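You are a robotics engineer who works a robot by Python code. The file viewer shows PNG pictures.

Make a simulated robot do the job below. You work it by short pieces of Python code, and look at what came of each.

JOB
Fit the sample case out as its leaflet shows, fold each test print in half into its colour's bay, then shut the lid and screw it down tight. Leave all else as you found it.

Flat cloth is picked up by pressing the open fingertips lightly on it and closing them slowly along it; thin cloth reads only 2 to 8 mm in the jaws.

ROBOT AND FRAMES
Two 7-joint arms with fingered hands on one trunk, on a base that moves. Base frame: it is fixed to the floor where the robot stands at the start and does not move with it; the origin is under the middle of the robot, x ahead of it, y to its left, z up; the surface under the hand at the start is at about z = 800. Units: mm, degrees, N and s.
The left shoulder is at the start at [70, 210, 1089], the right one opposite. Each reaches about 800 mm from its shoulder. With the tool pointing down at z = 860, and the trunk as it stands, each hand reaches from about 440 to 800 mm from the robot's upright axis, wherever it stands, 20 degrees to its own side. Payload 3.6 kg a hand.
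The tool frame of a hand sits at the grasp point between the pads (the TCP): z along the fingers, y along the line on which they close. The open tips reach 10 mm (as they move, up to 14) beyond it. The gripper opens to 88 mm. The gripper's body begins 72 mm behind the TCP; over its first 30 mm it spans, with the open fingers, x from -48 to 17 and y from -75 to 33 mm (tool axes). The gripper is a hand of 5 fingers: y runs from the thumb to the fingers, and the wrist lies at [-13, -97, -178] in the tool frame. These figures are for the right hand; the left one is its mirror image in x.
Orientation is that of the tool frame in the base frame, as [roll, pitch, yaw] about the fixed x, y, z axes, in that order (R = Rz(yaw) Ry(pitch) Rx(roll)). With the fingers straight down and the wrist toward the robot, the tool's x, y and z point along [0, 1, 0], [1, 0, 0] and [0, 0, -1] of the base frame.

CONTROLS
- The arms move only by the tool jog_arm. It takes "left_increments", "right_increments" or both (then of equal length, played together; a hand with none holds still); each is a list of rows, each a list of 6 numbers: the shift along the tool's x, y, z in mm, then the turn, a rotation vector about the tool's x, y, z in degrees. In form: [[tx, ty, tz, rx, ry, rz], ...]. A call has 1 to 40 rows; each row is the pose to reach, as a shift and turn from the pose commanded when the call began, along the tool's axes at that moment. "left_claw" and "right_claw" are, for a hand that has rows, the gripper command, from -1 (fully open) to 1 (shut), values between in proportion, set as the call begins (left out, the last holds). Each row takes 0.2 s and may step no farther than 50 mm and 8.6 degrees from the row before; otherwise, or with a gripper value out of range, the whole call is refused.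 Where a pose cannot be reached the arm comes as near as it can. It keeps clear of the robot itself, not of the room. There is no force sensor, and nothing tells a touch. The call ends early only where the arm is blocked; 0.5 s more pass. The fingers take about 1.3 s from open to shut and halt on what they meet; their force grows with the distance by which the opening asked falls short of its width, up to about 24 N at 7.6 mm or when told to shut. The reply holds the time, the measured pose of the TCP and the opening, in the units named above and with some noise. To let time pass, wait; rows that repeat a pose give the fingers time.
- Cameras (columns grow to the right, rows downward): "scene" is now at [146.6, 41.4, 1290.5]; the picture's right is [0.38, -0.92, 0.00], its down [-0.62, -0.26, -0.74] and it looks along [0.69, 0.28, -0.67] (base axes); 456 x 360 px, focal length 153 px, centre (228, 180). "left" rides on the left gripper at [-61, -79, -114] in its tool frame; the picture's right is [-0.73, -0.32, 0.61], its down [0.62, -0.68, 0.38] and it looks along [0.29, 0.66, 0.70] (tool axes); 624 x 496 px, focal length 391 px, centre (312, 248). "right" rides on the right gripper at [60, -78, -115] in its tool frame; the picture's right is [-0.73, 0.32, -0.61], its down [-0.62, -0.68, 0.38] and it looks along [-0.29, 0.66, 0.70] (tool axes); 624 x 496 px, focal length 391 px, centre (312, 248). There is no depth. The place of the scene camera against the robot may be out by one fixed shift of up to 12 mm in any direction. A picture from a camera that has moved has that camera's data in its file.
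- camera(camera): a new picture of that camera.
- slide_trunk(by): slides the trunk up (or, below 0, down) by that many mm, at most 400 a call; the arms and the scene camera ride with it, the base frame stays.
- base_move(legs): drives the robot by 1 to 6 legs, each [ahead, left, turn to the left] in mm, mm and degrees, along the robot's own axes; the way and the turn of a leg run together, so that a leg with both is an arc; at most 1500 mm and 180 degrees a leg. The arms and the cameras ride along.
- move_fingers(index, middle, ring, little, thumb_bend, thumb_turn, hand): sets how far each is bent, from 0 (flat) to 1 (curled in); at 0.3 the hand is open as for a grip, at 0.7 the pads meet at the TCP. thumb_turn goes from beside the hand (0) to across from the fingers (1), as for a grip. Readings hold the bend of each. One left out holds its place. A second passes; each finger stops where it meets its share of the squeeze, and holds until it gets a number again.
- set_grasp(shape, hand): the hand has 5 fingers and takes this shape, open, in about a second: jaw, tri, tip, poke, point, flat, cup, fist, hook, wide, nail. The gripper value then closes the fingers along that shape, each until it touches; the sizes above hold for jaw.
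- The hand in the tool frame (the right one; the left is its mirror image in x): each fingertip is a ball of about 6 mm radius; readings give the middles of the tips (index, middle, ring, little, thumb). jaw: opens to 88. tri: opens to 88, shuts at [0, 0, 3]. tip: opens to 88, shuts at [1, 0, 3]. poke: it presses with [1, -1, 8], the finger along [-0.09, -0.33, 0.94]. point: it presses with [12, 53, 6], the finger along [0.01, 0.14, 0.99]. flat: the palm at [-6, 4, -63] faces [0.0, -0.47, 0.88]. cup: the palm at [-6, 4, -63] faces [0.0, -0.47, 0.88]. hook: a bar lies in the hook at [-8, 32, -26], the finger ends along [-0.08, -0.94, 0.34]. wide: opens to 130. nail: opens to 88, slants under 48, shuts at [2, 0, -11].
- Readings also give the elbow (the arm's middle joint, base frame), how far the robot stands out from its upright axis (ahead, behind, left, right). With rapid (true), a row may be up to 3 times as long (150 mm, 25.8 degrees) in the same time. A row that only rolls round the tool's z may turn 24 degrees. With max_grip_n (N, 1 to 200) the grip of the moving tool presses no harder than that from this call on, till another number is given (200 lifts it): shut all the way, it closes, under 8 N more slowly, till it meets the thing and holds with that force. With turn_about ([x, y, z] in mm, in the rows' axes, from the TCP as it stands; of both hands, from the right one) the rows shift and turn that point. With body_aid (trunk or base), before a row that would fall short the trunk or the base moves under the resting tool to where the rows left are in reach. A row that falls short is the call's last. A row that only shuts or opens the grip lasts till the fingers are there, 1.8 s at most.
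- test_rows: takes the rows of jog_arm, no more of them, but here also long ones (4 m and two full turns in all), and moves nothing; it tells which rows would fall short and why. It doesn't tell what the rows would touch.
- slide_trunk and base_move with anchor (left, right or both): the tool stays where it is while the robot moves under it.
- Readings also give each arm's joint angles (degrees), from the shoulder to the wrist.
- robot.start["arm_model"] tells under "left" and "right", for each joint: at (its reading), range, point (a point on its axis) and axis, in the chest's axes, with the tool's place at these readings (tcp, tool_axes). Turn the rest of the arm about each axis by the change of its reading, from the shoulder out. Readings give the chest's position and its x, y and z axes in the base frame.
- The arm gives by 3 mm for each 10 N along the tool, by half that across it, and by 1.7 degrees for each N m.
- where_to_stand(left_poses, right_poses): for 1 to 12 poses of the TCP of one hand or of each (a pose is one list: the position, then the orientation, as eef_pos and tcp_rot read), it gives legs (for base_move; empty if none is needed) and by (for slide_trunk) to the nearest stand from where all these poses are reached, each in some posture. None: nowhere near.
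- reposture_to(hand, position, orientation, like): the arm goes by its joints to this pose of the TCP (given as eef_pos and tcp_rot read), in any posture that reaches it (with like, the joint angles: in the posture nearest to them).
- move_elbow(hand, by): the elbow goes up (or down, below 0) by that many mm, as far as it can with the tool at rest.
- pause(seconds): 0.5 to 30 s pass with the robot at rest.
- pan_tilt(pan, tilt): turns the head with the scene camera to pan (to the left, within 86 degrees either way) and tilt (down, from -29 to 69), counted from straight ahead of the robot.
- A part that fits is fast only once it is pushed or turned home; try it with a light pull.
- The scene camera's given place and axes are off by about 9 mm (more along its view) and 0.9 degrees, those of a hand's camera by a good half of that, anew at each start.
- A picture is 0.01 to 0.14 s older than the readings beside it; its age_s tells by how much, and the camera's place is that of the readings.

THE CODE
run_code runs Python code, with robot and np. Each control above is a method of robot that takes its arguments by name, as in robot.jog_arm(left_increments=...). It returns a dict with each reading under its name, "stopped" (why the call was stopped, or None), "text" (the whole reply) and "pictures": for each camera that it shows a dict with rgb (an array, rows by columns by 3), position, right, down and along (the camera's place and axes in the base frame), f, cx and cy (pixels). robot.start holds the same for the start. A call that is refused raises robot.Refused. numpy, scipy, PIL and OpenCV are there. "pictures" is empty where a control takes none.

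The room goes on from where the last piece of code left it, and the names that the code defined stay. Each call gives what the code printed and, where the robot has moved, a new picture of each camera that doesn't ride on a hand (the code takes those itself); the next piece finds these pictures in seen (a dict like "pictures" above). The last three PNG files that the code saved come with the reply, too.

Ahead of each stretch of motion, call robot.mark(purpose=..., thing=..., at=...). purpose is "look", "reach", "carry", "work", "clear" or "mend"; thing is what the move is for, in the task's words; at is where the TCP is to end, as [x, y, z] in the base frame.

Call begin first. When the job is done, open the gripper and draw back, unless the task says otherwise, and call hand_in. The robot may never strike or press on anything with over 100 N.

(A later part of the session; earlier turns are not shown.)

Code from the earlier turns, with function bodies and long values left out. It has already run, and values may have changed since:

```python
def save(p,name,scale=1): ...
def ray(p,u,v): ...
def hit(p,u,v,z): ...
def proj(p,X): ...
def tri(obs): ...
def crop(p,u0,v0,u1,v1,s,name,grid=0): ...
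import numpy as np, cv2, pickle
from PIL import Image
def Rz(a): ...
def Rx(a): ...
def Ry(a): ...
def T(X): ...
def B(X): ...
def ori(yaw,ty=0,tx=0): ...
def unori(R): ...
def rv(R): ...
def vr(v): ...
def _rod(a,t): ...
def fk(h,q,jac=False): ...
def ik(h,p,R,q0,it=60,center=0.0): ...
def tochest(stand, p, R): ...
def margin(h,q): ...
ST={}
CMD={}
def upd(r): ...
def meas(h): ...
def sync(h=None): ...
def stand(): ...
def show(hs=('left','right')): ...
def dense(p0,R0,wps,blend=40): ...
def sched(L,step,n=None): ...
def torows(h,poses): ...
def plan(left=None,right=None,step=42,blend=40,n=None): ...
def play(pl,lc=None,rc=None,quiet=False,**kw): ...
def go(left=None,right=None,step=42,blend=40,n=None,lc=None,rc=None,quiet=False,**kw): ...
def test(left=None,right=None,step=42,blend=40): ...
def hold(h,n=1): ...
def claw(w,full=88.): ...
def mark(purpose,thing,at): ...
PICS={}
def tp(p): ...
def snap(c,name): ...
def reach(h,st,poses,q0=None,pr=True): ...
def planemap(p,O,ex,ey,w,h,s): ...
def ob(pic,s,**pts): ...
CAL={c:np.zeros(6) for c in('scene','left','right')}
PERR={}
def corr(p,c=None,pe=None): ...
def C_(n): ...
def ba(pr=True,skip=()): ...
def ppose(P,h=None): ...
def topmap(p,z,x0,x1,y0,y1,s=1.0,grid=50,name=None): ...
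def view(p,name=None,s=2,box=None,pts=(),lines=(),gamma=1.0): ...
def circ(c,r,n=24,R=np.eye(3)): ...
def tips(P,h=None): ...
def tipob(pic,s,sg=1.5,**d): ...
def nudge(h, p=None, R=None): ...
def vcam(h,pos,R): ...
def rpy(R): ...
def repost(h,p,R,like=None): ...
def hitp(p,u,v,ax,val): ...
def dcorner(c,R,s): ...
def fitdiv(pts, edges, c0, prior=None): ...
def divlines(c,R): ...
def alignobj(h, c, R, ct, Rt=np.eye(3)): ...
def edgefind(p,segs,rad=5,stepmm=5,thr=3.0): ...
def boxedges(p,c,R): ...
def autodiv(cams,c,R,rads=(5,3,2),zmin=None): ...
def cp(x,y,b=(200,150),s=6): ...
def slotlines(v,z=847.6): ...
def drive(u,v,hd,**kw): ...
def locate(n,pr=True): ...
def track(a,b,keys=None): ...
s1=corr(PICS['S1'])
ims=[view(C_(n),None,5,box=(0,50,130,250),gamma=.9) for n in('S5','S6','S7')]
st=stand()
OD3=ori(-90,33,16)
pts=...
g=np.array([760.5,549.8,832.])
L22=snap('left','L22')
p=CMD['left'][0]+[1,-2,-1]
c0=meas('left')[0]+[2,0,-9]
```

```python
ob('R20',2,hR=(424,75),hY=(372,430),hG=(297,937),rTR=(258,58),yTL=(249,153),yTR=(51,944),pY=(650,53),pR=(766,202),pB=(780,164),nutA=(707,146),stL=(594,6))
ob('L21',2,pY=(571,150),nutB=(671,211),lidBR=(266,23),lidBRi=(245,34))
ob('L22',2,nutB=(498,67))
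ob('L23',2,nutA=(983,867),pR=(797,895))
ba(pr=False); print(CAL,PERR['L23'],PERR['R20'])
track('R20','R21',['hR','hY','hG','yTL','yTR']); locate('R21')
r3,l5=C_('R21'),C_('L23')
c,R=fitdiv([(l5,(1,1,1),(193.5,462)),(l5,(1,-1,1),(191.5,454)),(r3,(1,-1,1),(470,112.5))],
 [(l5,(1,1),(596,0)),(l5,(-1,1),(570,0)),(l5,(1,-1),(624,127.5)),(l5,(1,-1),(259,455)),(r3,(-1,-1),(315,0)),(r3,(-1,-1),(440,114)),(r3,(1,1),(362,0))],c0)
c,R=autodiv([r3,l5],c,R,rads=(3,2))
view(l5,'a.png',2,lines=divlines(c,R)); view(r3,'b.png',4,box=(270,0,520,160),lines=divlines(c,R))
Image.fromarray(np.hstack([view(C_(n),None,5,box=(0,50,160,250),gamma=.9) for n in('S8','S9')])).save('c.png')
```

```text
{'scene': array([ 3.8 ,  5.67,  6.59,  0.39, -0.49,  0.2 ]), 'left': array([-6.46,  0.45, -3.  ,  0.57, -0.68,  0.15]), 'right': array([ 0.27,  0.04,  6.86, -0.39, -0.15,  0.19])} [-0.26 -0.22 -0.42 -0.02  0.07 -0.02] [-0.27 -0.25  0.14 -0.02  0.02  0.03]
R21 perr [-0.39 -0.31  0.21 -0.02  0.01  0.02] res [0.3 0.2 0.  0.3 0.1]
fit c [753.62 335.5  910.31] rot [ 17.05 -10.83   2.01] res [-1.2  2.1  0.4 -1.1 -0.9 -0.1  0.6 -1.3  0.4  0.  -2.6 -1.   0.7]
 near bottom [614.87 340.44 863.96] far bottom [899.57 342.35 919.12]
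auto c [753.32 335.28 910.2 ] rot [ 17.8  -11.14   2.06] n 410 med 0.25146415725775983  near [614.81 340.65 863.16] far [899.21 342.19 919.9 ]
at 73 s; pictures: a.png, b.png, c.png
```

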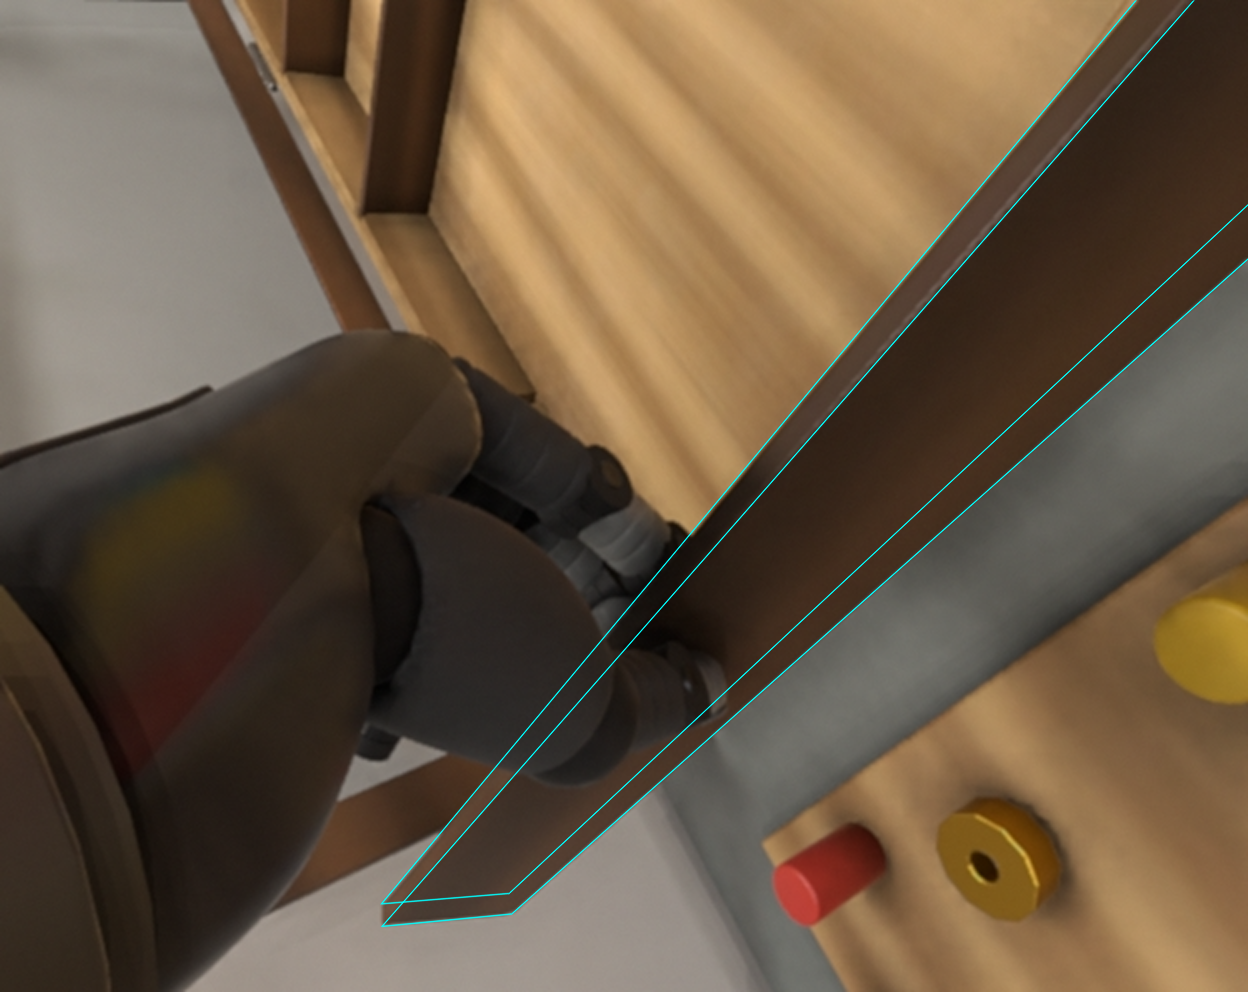

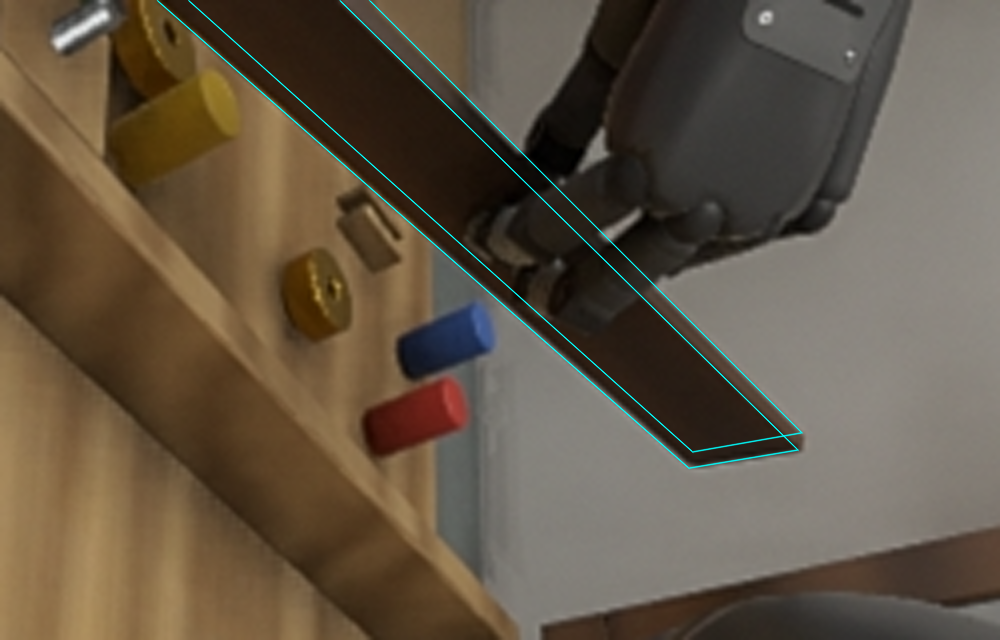

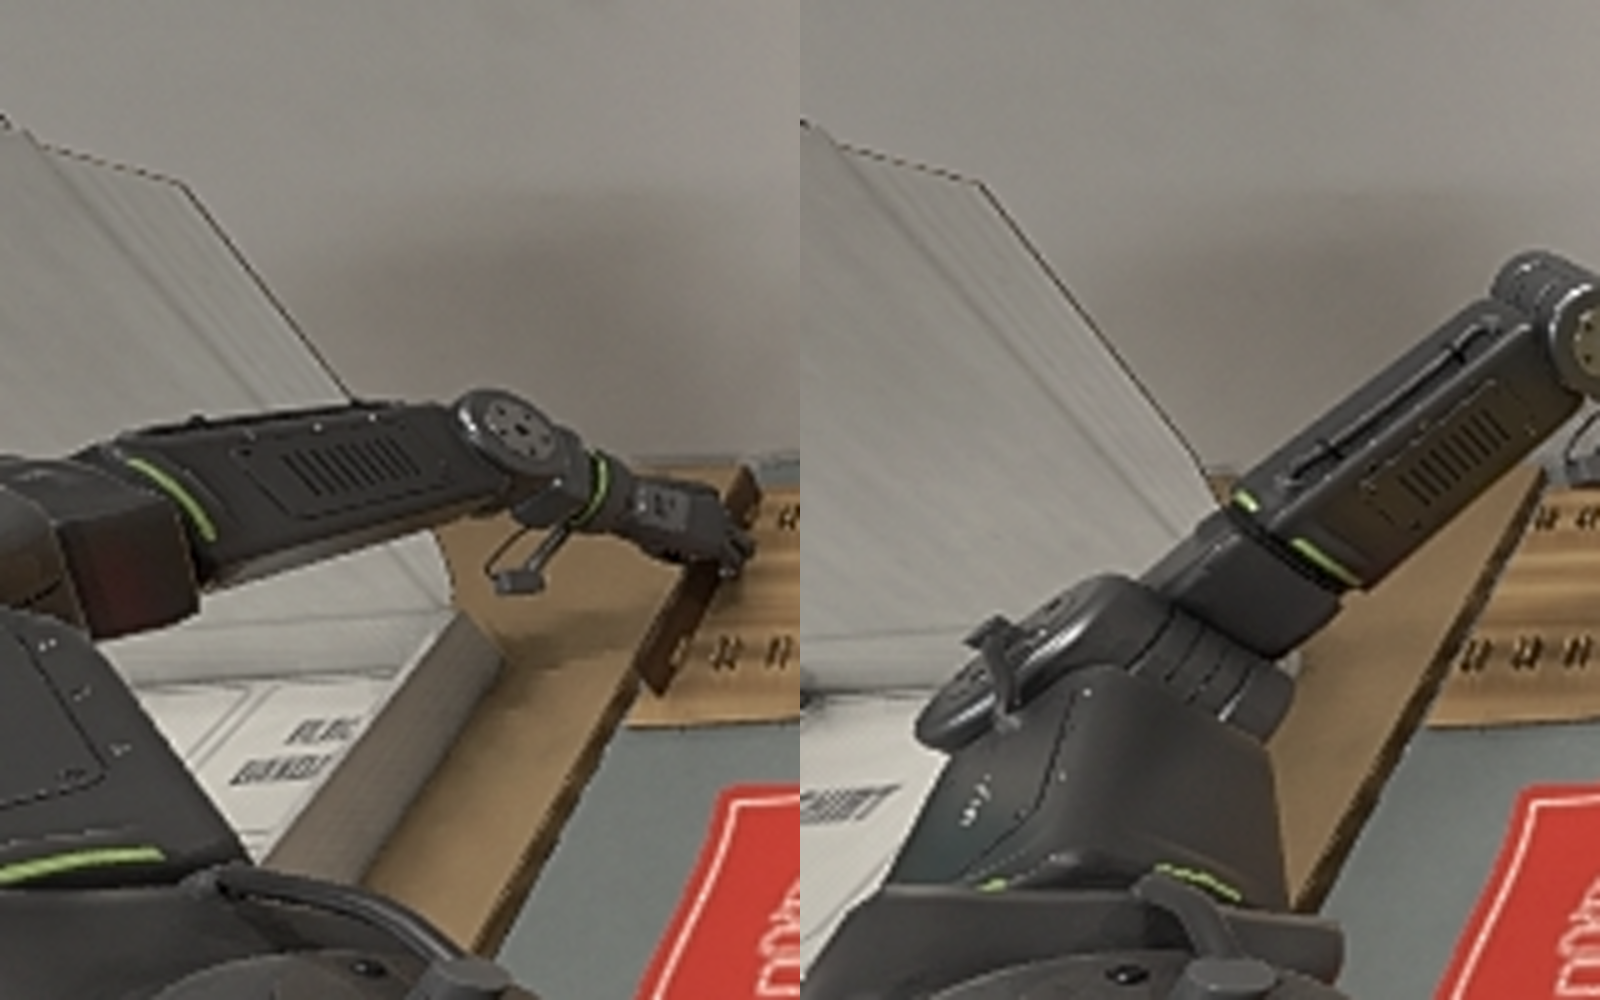

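```python
c0=np.array([758.5,134.4,880])
w=alignobj('left',c,R,c0); print(w[0],unori(w[1]))
go(left=[((w[0][0]-2,300,922),w[1]),((w[0][0],160,912),w[1]),w],step=32,blend=20,lc=1,max_grip_n=200)
print(ST['left_fingertips'])
L24=snap('left','L24'); R22=snap('right','R22'); track('R20','R22',['hR','hY','hG','yTL','yTR']); locate('R22')
view(C_('R22'),'a.png',6,box=(200,120,360,260),gamma=.7,lines=divlines(c0,np.eye(3))+slotlines(134.4)); view(C_('L24'),'b.png',2,lines=divlines(c0,np.eye(3))+slotlines(134.4));
```

```text
[761.56 131.29 884.65] [-83.3  20.7  -3.2]
left [762.8 132.7 885.3] [-83.3  20.8  -3. ] w 1.2 dcmd [1.3 1.4 0.6] [ 0.2 -0.1  0.1] q [54, 46, -34, 76, 68, -66, -46] elb [485. 420. 976.]
t 75.3 stand [  35.   217.   -33.9 1089. ] stopped None
[[-8.3, 3.9, 3.5], [9.2, 6.2, 2.1], [21.1, -5.2, -54.5], [30.9, -5.3, -60.1], [0.9, -7.1, 1.8]]
R22 perr [-0.4  -0.33  0.22 -0.01  0.02  0.01] res [0.3 0.2 0.1 0.2 0.2]
at 75 s; pictures: scene, a.png, b.png
```

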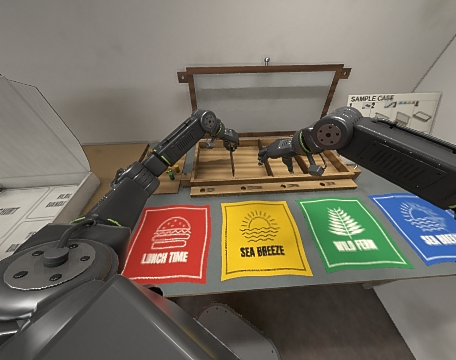

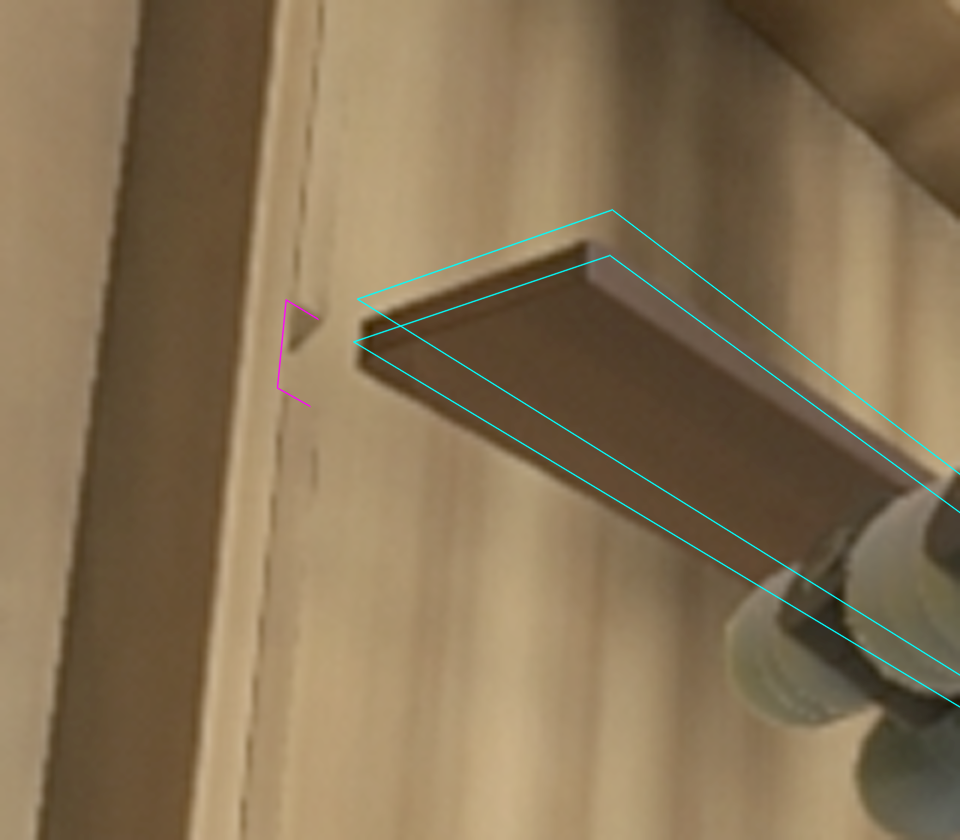

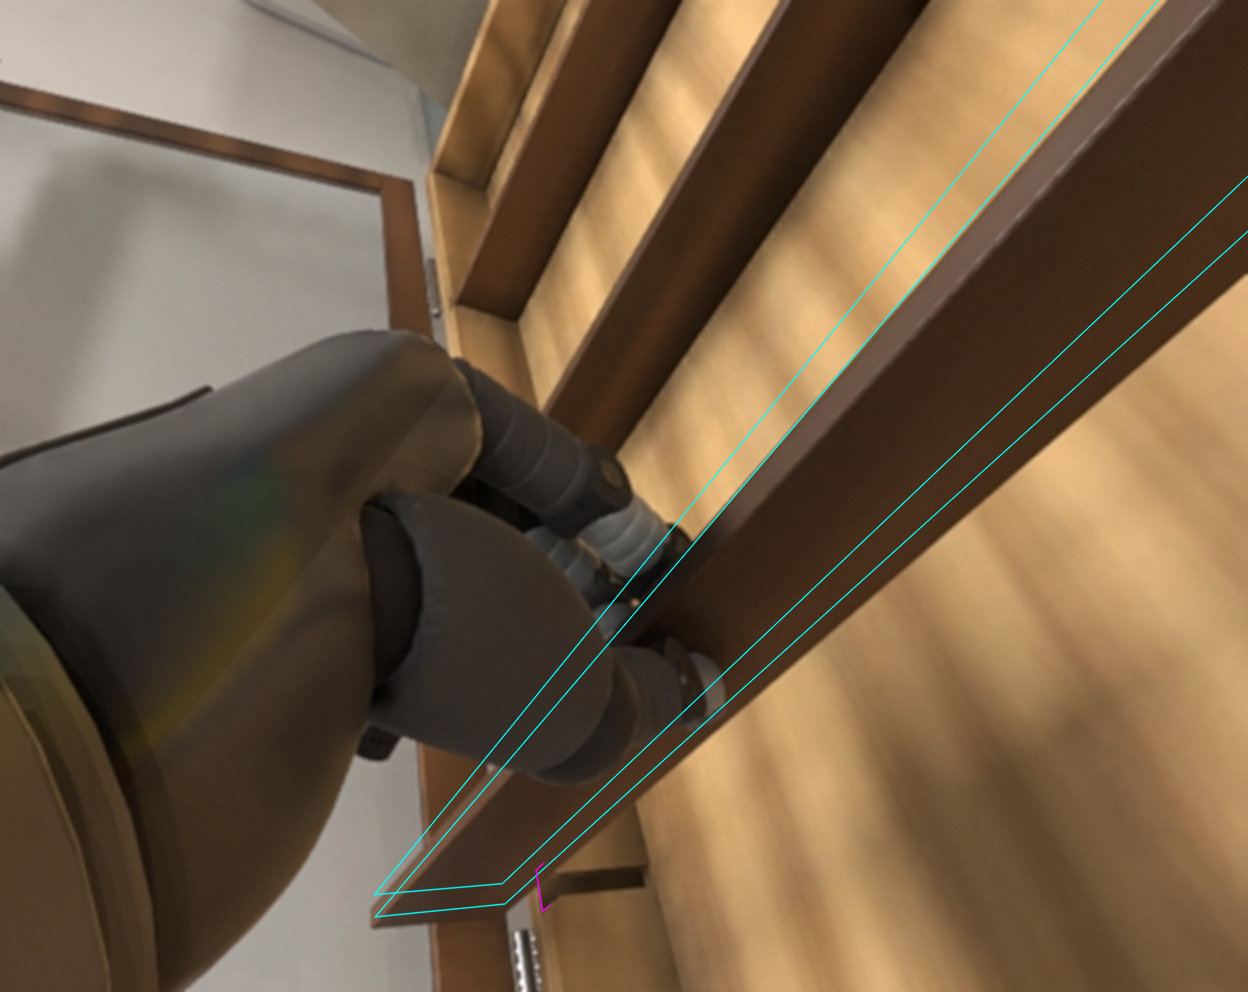

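```python
ob('L24',2,cBR=(426,176),lidBR=(413,182),lidBRi=(381,194)); locate('L24')
r3,l5=C_('R22'),C_('L24'); b=(200,120)
print('slot corner',hit(r3,*cp(296,300,b),847.6),hit(r3,*cp(286,392,b),847.6),'rear',hit(l5,649/2,865/2,808),hit(l5,652/2,885/2,808))
c,R=fitdiv([(r3,(-1,1,1),cp(592,238,b)),(r3,(-1,-1,1),cp(587,283,b)),(l5,(1,1,1),(187,464))],
 [(r3,(1,1),cp(935,470,b)),(r3,(-1,1),cp(900,492,b)),(r3,(-1,-1),cp(755,590,b)),(r3,(-1,-1),cp(365,373,b)),(l5,(1,1),(609,0)),(l5,(-1,1),(580,0)),(l5,(-1,1),(186,454)),(l5,(1,-1),(624,137)),(l5,(1,-1),(254,455))],c0)
c,R=autodiv([r3,l5],c,R,rads=(3,2))
c0=np.array([759.6,134.4,872])
w=alignobj('left',c,R,c0)
go(left=[w],n=3)
L25=snap('left','L25'); R23=snap('right','R23'); track('R20','R23',['hR','hY','hG','yTL','yTR']); locate('R23'); PERR['L25']=PERR['L24']
c,R=autodiv([C_('R23'),C_('L25')],c0,np.eye(3),rads=(7,5,3,2))
view(C_('R23'),'a.png',6,box=(200,120,360,260),gamma=.7,lines=divlines(c,R)+slotlines(134.4)); view(C_('L25'),'b.png',2,lines=divlines(c,R)+slotlines(134.4));
```

```text
L24 perr [-0.05 -0.02  0.4  -0.1  -0.02 -0.01] res [1.8 0.5 0.5]
slot corner [614.81 141.51 847.6 ] [614.63 128.21 847.6 ] rear [898.15 130.7  808.  ] [899.21 136.91 808.  ]
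fit c [762.59 135.66 877.08] rot [ 1.   -1.16  0.28] res [-0.  -0.3  0.3 -0.3 -0.2 -0.1 -0.9 -0.  -0.4 -0.   0.1 -0.  -0.3 -0.1  0.8]
 near bottom [618.03 135.33 854.15] far bottom [907.97 136.68 860.02]
auto c [763.79 135.73 877.27] rot [ 0.54 -1.23  0.19] n 292 med 0.2170659283374648  near [619.25 135.46 854.16] far [909.18 136.39 860.38]
left [758.2 131.1 881.7] [-83.2  19.5  -3.8] w 0.6 dcmd [0.7 1.1 2.3] [-0.2 -0.1  0.1] q [53, 46, -33, 76, 70, -65, -46] elb [485. 418. 973.]
t 76.2 stand [  35.1  217.1  -33.9 1089. ] stopped None
R23 perr [-0.28 -0.33  0.29 -0.01  0.02  0.01] res [0.2 0.4 0.2 0.3]
auto c [754.3  141.87 881.79] rot [-2.27 -4.54  2.35] n 105 med 0.654268201324751  near [611.47 134.96 850.51] far [900.32 147.26 873.23]
at 76 s; pictures: scene, a.png, b.png
```

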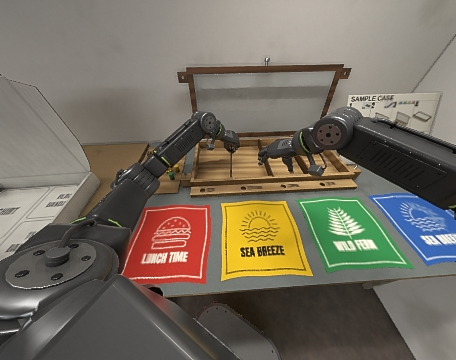

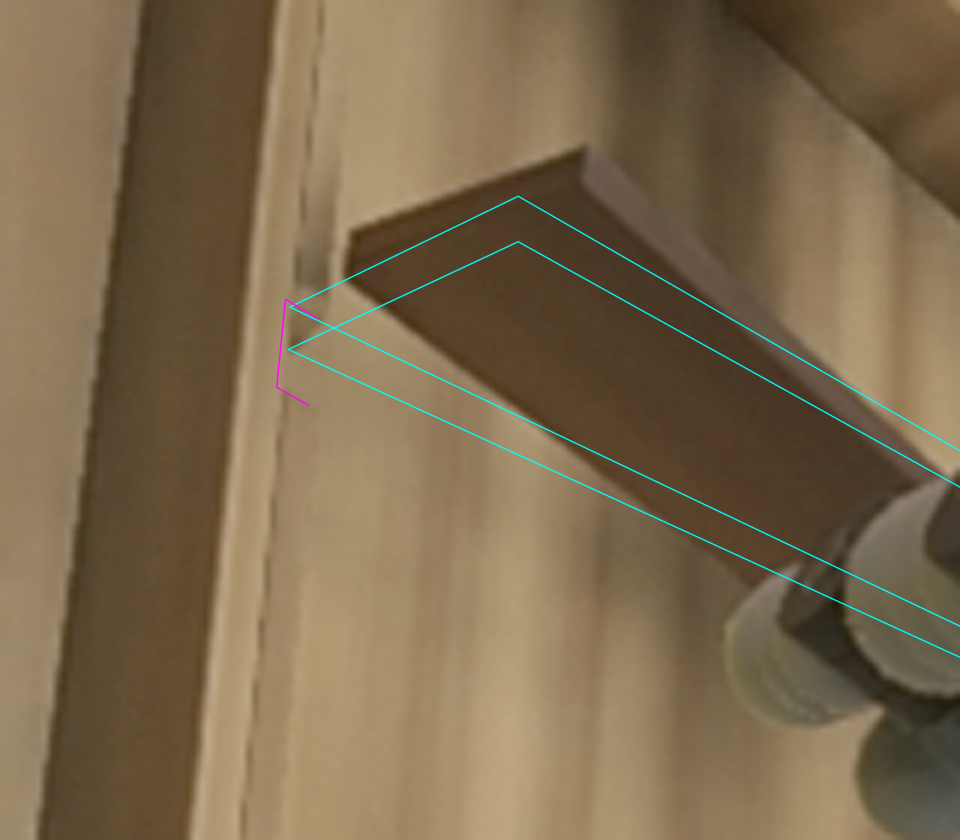

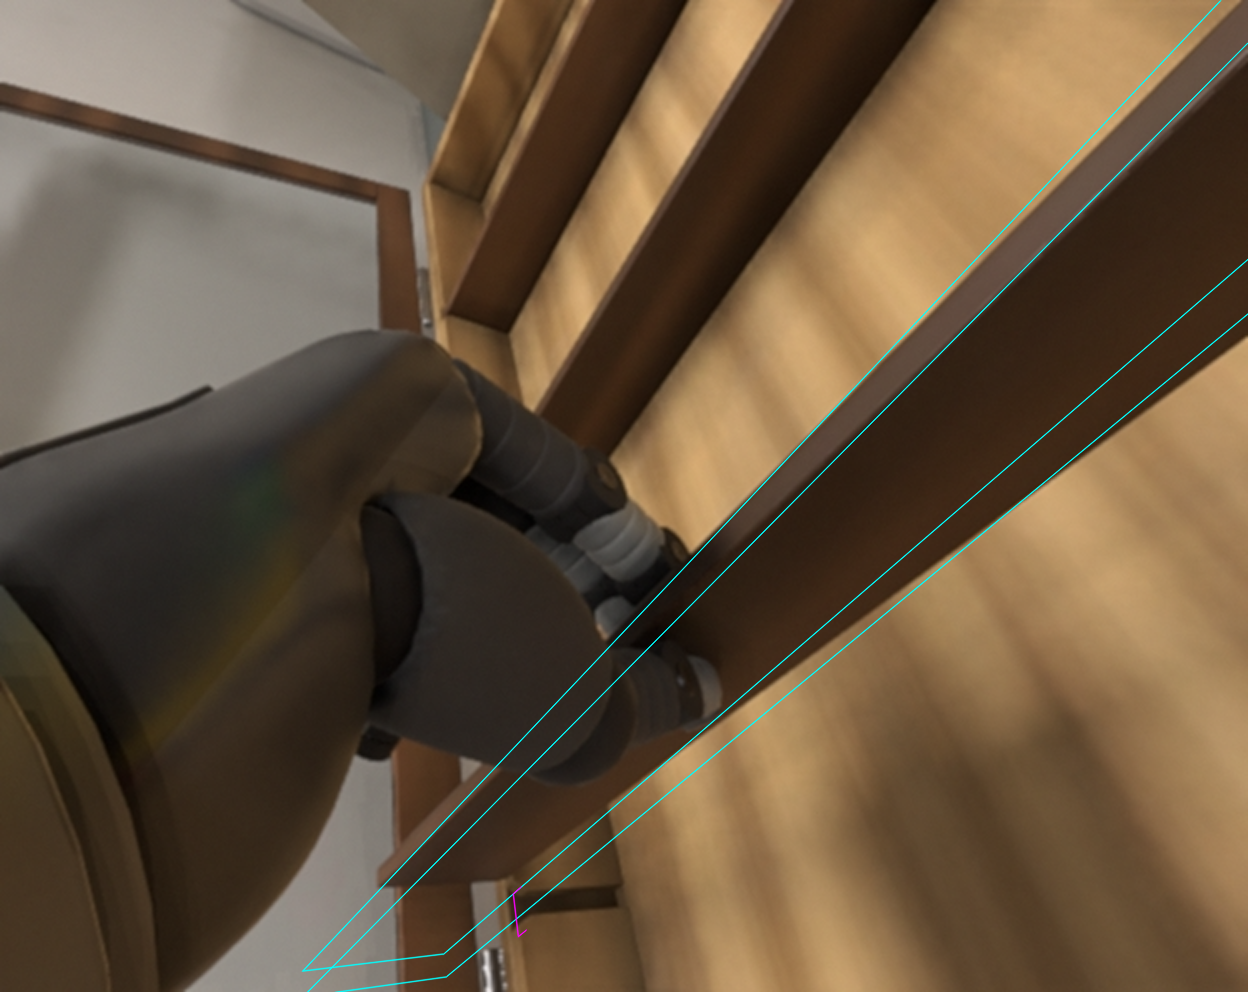

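```python
r3,l5=C_('R23'),C_('L25'); b=(200,120)
c,R=fitdiv([(r3,(-1,1,1),cp(587,144,b)),(r3,(-1,-1,1),cp(580,187,b)),(l5,(1,1,1),(190,442.5))],
 [(r3,(1,1),cp(950,478,b)),(r3,(-1,1),cp(915,482,b)),(r3,(-1,-1),cp(752,585,b)),(r3,(-1,-1),cp(350,284,b)),(l5,(1,1),(624,26)),(l5,(-1,1),(621,0)),(l5,(-1,1),(189,433)),(l5,(1,-1),(624,169)),(l5,(1,-1),(256,437))],c0)
c,R=autodiv([r3,l5],c,R,rads=(3,2))
view(r3,'a.png',6,box=(200,120,360,260),gamma=.7,lines=divlines(c,R)+slotlines(134.4)); view(l5,'b.png',2,lines=divlines(c,R)+slotlines(134.4));
```

```text
fit c [756.57 132.8  873.97] rot [ 0.77  1.   -4.58] res [ 0.1 -0.3  0.4 -0.4 -0.3  0.1 -0.5 -0.7 -0.8 -0.2  0.8 -2.  -0.1  0.3  0.1]
 near bottom [611.72 144.64 856.57] far bottom [900.75 121.54 851.38]
auto c [757.37 132.93 874.2 ] rot [ 0.11  0.99 -4.49] n 250 med 0.14915646506261934  near [612.49 144.32 856.72] far [901.56 121.65 851.69]
at 76 s; pictures: a.png, b.png
```

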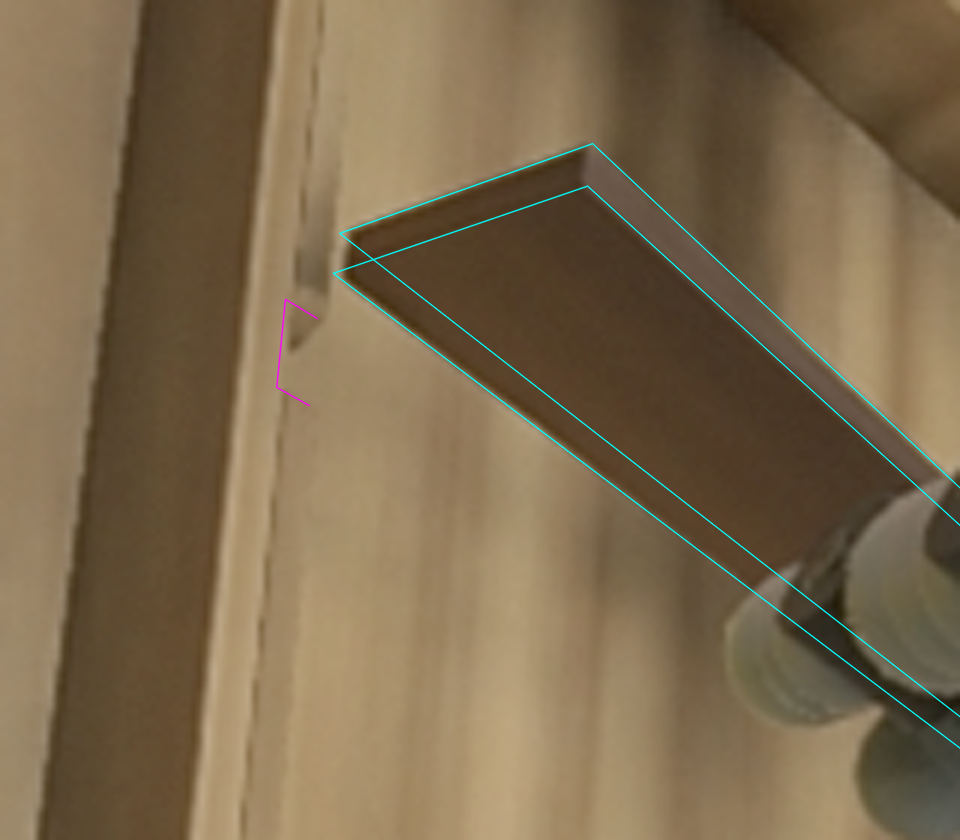

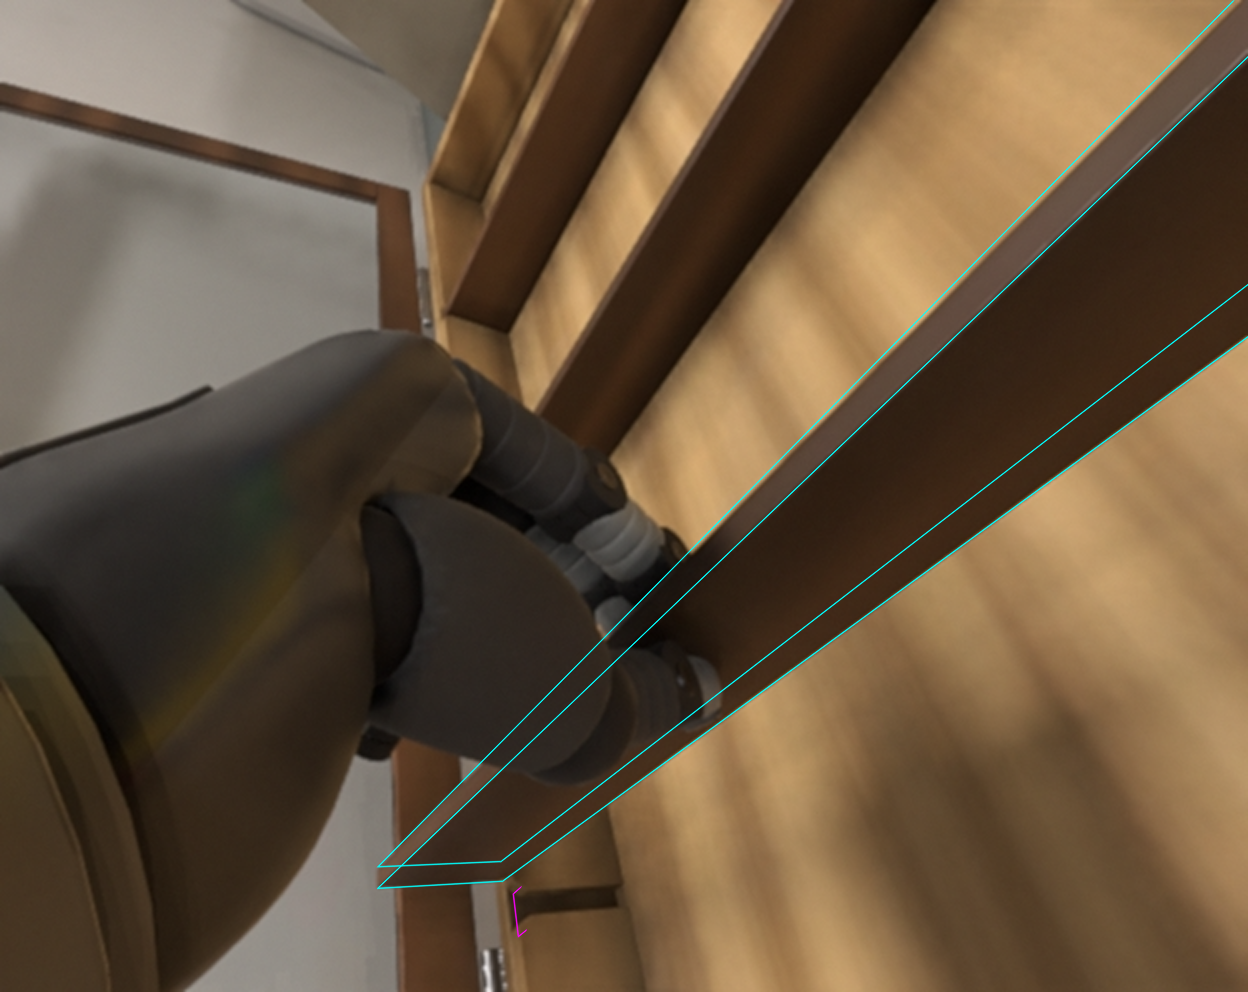

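```python
mark("work","third divider",(760,133,835))
Rt=vr([0,2,0])
w=alignobj('left',c,R,[758.5,134.4,875],Rt)
pl=plan(left=[w],n=3)['left']+[w,(w[0]+[0,0,-5],w[1]),(w[0]+[0,0,-9.5],w[1])]
play({'left':pl})
L26=snap('left','L26'); R24=snap('right','R24'); track('R20','R24',['hR','hY','hG','yTL','yTR']); locate('R24'); PERR['L26']=PERR['L24']
c,R=autodiv([C_('R24'),C_('L26')],np.array([758.5,134.4,865.5]),Rt,rads=(7,5,3,2))
view(C_('R24'),'a.png',6,box=(200,120,360,260),gamma=.7,lines=divlines(c,R)+slotlines(134.4)); view(C_('L26'),'b.png',2,lines=divlines(c,R)+slotlines(134.4));
```

```text
left [759.2 133.6 876. ] [-79.   18.4  -3.7] w 0.7 dcmd [0.3 2.  5.3] [-0.2 -0.  -0.2] q [52, 46, -34, 77, 67, -65, -40] elb [482. 421. 973.]
t 77.8 stand [  34.5  217.5  -33.9 1089.1] stopped None
R24 perr [ 0.83  0.02 -0.37 -0.05 -0.06  0.02] res [0.2 0.2 0.1 0.3 0.1]
auto c [751.5  135.71 870.14] rot [-1.04 -0.35  3.38] n 269 med 0.2552869306426514  near [606.89 126.8  849.33] far [896.38 143.91 850.96]
at 78 s; pictures: scene, a.png, b.png
```

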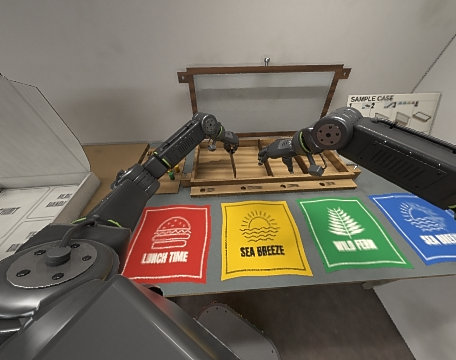

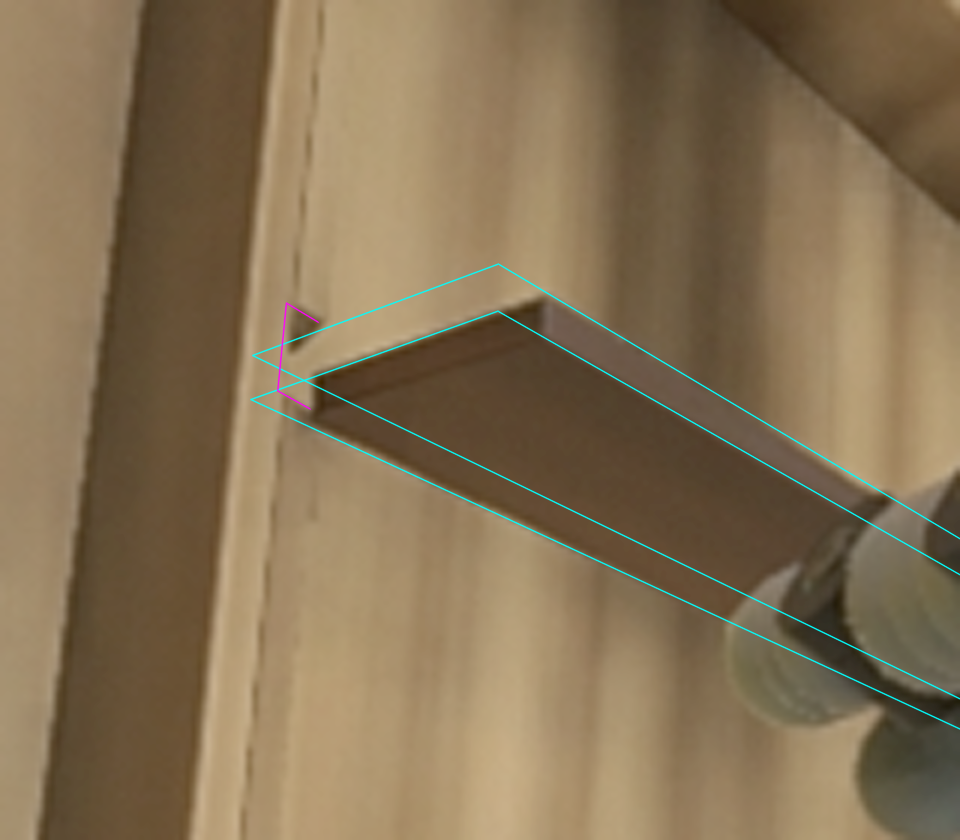

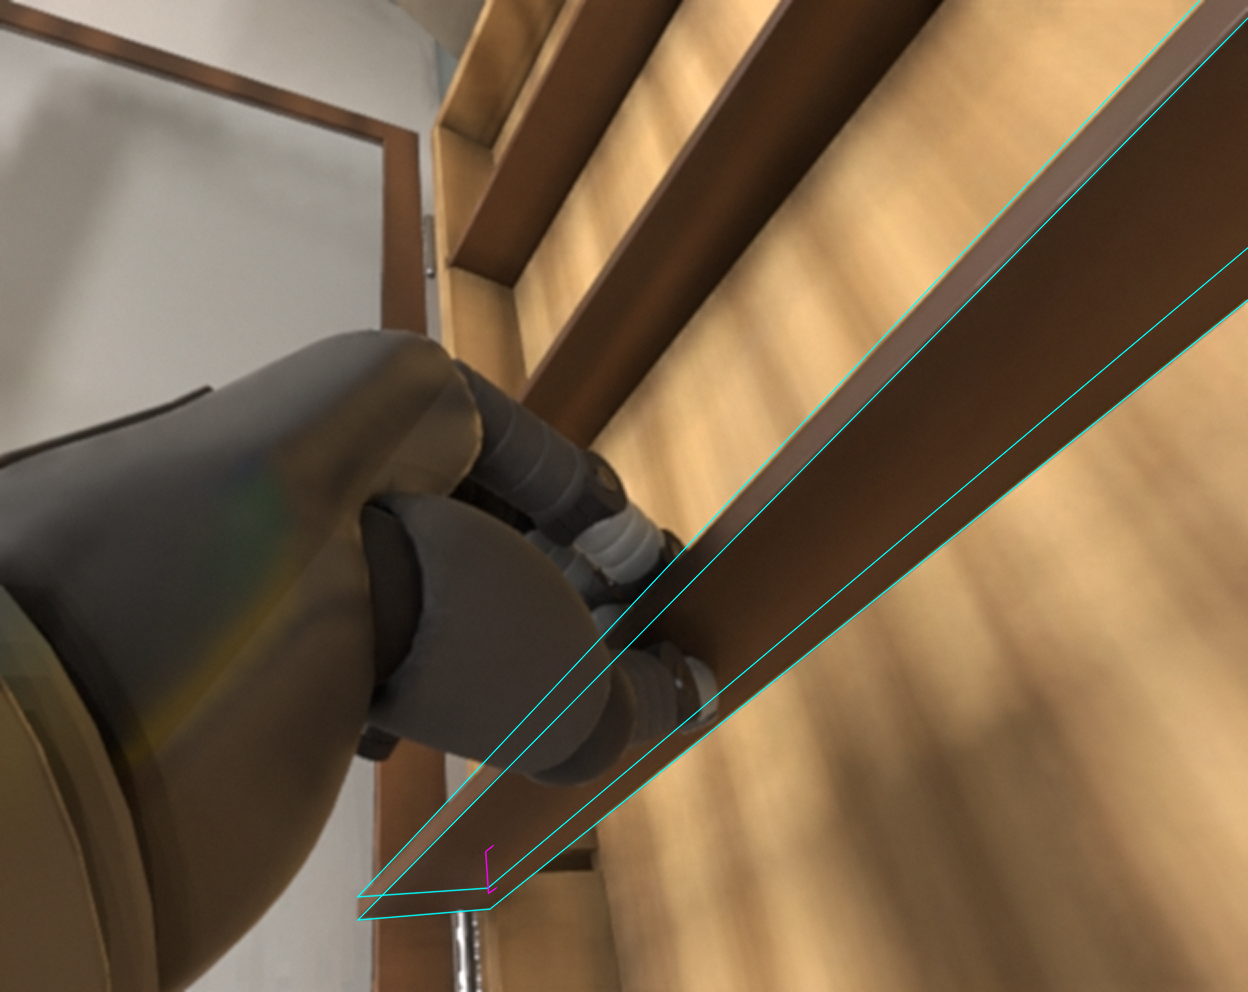

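```python
r3,l5=C_('R24'),C_('L26'); b=(200,120)
c,R=fitdiv([(r3,(-1,1,1),cp(547,295,b)),(r3,(-1,-1,1),cp(543,340,b))],
 [(r3,(1,1),cp(870,493,b)),(r3,(-1,1),cp(850,513,b)),(r3,(-1,-1),cp(725,620,b)),(r3,(-1,-1),cp(320,426,b)),(l5,(1,1),(624,10)),(l5,(-1,1),(600,0)),(l5,(-1,1),(179,449)),(l5,(1,1),(179,460)),(l5,(1,-1),(624,150)),(l5,(1,-1),(246,454))],np.array([759,135,868.]))
c,R=autodiv([r3,l5],c,R,rads=(3,2))
p,Rc=CMD['left']
yaw=rv(R)[2]
d=np.array([759.8-c[0],134.4-c[1],0])
pl=[(p+[0,0,2],Rc)]+[(p+d*t+[0,0,2-1.5*t],vr([0,0,-yaw*t])@Rc) for t in(.25,.5,.75,1)]+[(p+d+[0,0,-1],vr([0,0,-yaw])@Rc)]
play({'left':pl})
L27=snap('left','L27'); R25=snap('right','R25'); track('R20','R25',['hR','hY','hG','yTL','yTR']); locate('R25'); PERR['L27']=PERR['L24']
c,R=autodiv([C_('R25'),C_('L27')],np.array([759.8,134.4,865]),np.eye(3),rads=(7,5,3,2))
view(C_('R25'),'a.png',6,box=(200,120,360,260),gamma=.7); view(C_('L27'),'b.png',2,lines=divlines(c,R)+slotlines(134.4));
```

```text
fit c [760.33 135.92 869.6 ] rot [-0.76 -0.15  3.24] res [-0.2 -0.3  0.4 -0.1  0.6 -0.3 -0.3 -0.8 -0.4  0.2 -0.1  0.1  0.4 -0.1]
 near bottom [615.63 127.45 849.28] far bottom [905.16 143.85 849.93]
auto c [761.04 135.23 868.82] rot [-0.6   0.32  2.84] n 286 med 0.24114675769666555  near [616.11 127.84 849.66] far [905.75 142.19 847.99]
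left [758.9 133.3 876.5] [-81.5  18.6  -3.6] w 0.0 dcmd [1.2 2.6 6.8] [-0.1 -0.2  0.2] q [52, 46, -33, 76, 69, -65, -44] elb [484. 420. 973.]
t 79.1 stand [  34.8  217.7  -33.9 1089. ] stopped None
R25 perr [ 0.82 -0.05 -0.21 -0.05 -0.06  0.01] res [0.2 0.2 0.1 0.1 0.3]
auto c [756.12 136.87 867.1 ] rot [-0.89 -0.93  2.15] n 181 med 0.2961344267116538  near [611.58 131.12 844.79] far [901.33 142.01 849.42]
at 79 s; pictures: scene, a.png, b.png
```

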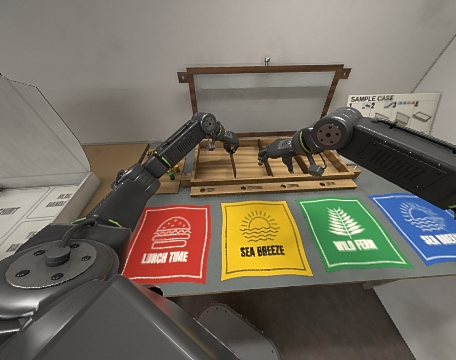

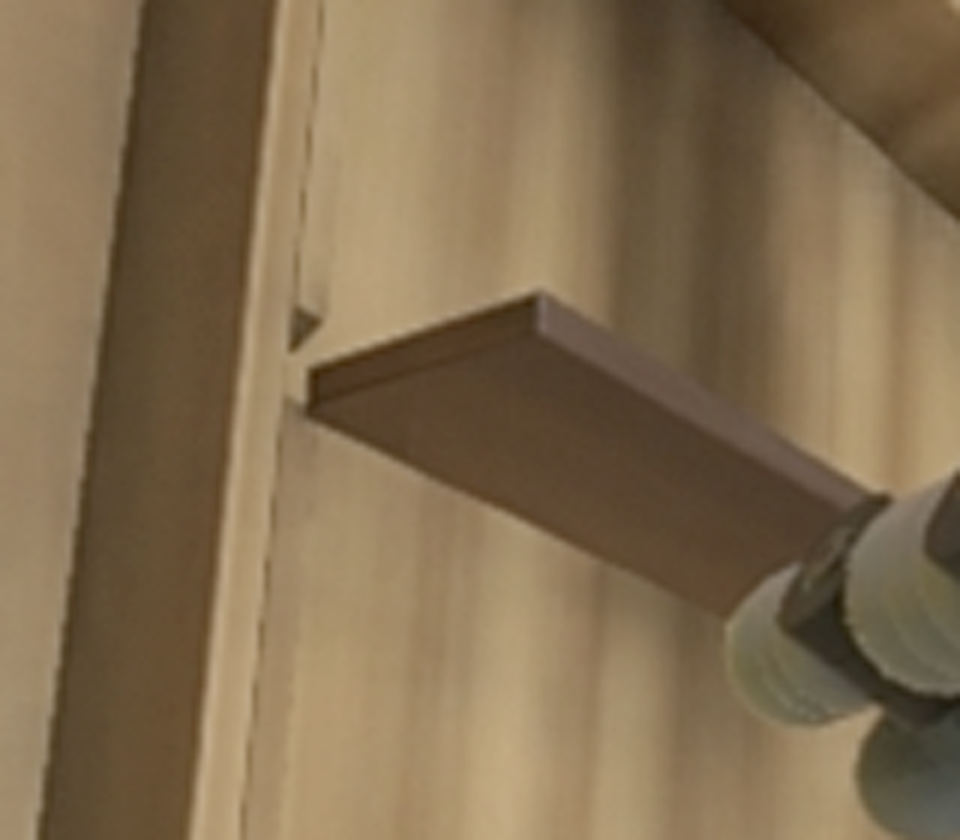

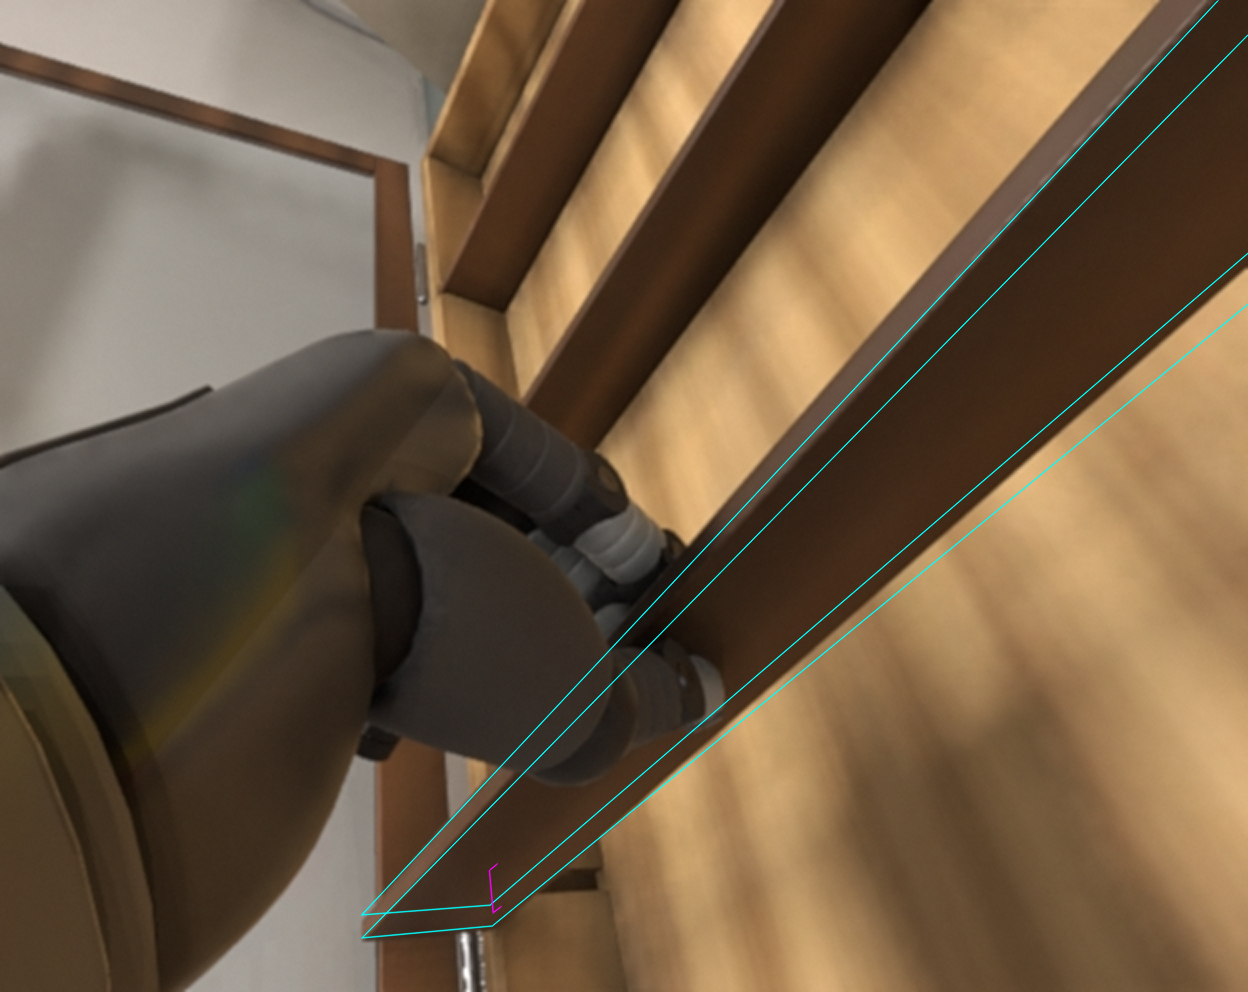

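```python
for n in ['L4','L5','L6','L7','L13','L14','L15','L16','L17','L18','L19','L23','L24','L25','L26','L27']:
    s=PICS[n]['st']; f=np.array(s['left_fingertips']); print(n,s['time'],f[[0,1,4]].tolist(),'dy %.1f'%(f[1,1]-f[0,1]),s['left_bend'],PICS[n]['age_s'])
r3,l5=C_('R25'),C_('L27'); b=(200,120)
c,R=fitdiv([(r3,(-1,1,1),cp(541,290,b)),(r3,(-1,-1,1),cp(538,333,b))],
 [(r3,(1,1),cp(870,493,b)),(r3,(-1,1),cp(850,513,b)),(r3,(-1,-1),cp(725,620,b)),(r3,(-1,-1),cp(315,420,b)),(l5,(1,1),(606,0)),(l5,(-1,1),(578,0)),(l5,(-1,1),(181,458)),(l5,(1,1),(181,469)),(l5,(1,-1),(624,133)),(l5,(1,-1),(247,463))],np.array([759,135,868.]))
c,R=autodiv([r3,l5],c,R,rads=(3,2))
```

```text
L4 16.3 [[-7.4, 5.5, 2.7], [8.2, 4.6, 2.8], [-0.1, -6.8, 1.8]] dy -0.9 [0.7, 0.7, 1.0, 1.0, 0.69, 1.0] 0.026
L5 25.0 [[-8.1, 5.5, 3.7], [7.6, 4.0, 1.7], [-1.6, -8.0, 2.1]] dy -1.5 [0.7, 0.71, 1.0, 1.0, 0.68, 1.0] 0.028
L6 26.2 [[-8.1, 5.5, 3.7], [8.4, 4.4, 1.6], [-1.6, -8.0, 2.1]] dy -1.1 [0.7, 0.71, 1.0, 1.0, 0.68, 1.0] 0.044
L7 27.5 [[-7.2, 5.1, 3.1], [8.4, 4.4, 1.6], [-0.1, -7.7, 2.1]] dy -0.7 [0.7, 0.71, 1.0, 1.0, 0.68, 1.0] 0.04
L13 52.2 [[-7.0, 5.6, 3.8], [7.1, 5.2, 3.0], [0.4, -7.1, 1.2]] dy -0.4 [0.7, 0.7, 1.0, 1.0, 0.68, 1.0] 0.021
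L14 53.1 [[-7.2, 5.8, 4.1], [7.1, 5.2, 3.0], [0.4, -7.1, 1.2]] dy -0.6 [0.69, 0.7, 1.0, 1.0, 0.68, 1.0] 0.022
L15 54.3 [[-7.5, 5.0, 2.8], [7.1, 6.0, 2.4], [2.1, -6.5, 1.1]] dy 1.0 [0.7, 0.7, 1.0, 1.0, 0.68, 1.0] 0.034
L16 55.4 [[-7.5, 5.0, 2.8], [7.1, 6.0, 2.4], [1.3, -7.6, 1.3]] dy 1.0 [0.7, 0.7, 1.0, 1.0, 0.68, 1.0] 0.031
L17 56.4 [[-7.5, 5.0, 2.8], [7.1, 6.0, 2.4], [1.3, -7.6, 1.3]] dy 1.0 [0.7, 0.7, 1.0, 1.0, 0.68, 1.0] 0.027
L18 57.4 [[-7.4, 5.5, 2.9], [7.1, 6.0, 2.4], [1.3, -7.6, 1.3]] dy 0.5 [0.7, 0.7, 1.0, 1.0, 0.68, 1.0] 0.024
L19 58.8 [[-4.9, 5.0, 3.8], [8.1, 4.5, 2.4], [-2.3, -7.4, 2.2]] dy -0.5 [0.7, 0.71, 1.0, 1.0, 0.68, 1.0] 0.036
L23 72.6 [[-7.3, 4.9, 3.8], [7.2, 7.7, 2.2], [-0.3, -7.3, 2.3]] dy 2.8 [0.7, 0.69, 1.0, 1.0, 0.69, 1.0] 0.041
L24 75.3 [[-8.3, 3.9, 3.5], [9.2, 6.2, 2.1], [0.9, -7.1, 1.8]] dy 2.3 [0.7, 0.7, 1.0, 1.0, 0.69, 1.0] 0.049
L25 76.2 [[-5.4, 3.8, 3.1], [6.8, 6.3, 1.8], [2.5, -6.7, 2.1]] dy 2.5 [0.71, 0.7, 1.0, 1.0, 0.69, 1.0] 0.029
L26 77.8 [[-5.4, 3.8, 3.1], [9.2, 6.1, 3.0], [2.5, -6.7, 2.1]] dy 2.3 [0.71, 0.7, 1.0, 1.0, 0.69, 1.0] 0.04
L27 79.1 [[-7.0, 4.3, 3.7], [7.9, 6.3, 3.2], [0.5, -8.3, 2.6]] dy 2.0 [0.71, 0.7, 1.0, 1.0, 0.69, 1.0] 0.019
fit c [759.66 135.54 869.07] rot [ 0.1  -0.01  2.79] res [-0.  -0.5  0.3  0.1  0.4 -0.6 -0.2 -0.3  0.1 -0.1 -0.3  0.   0.1  0.3]
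 near bottom [614.83 128.52 849.05] far bottom [904.49 142.62 849.09]
auto c [760.57 135.64 868.47] rot [0.12 0.27 2.75] n 299 med 0.20658859759146417  near [615.64 128.72 849.16] far [905.3  142.64 847.79]
at 79 s; pictures: none, as the robot has not moved
```

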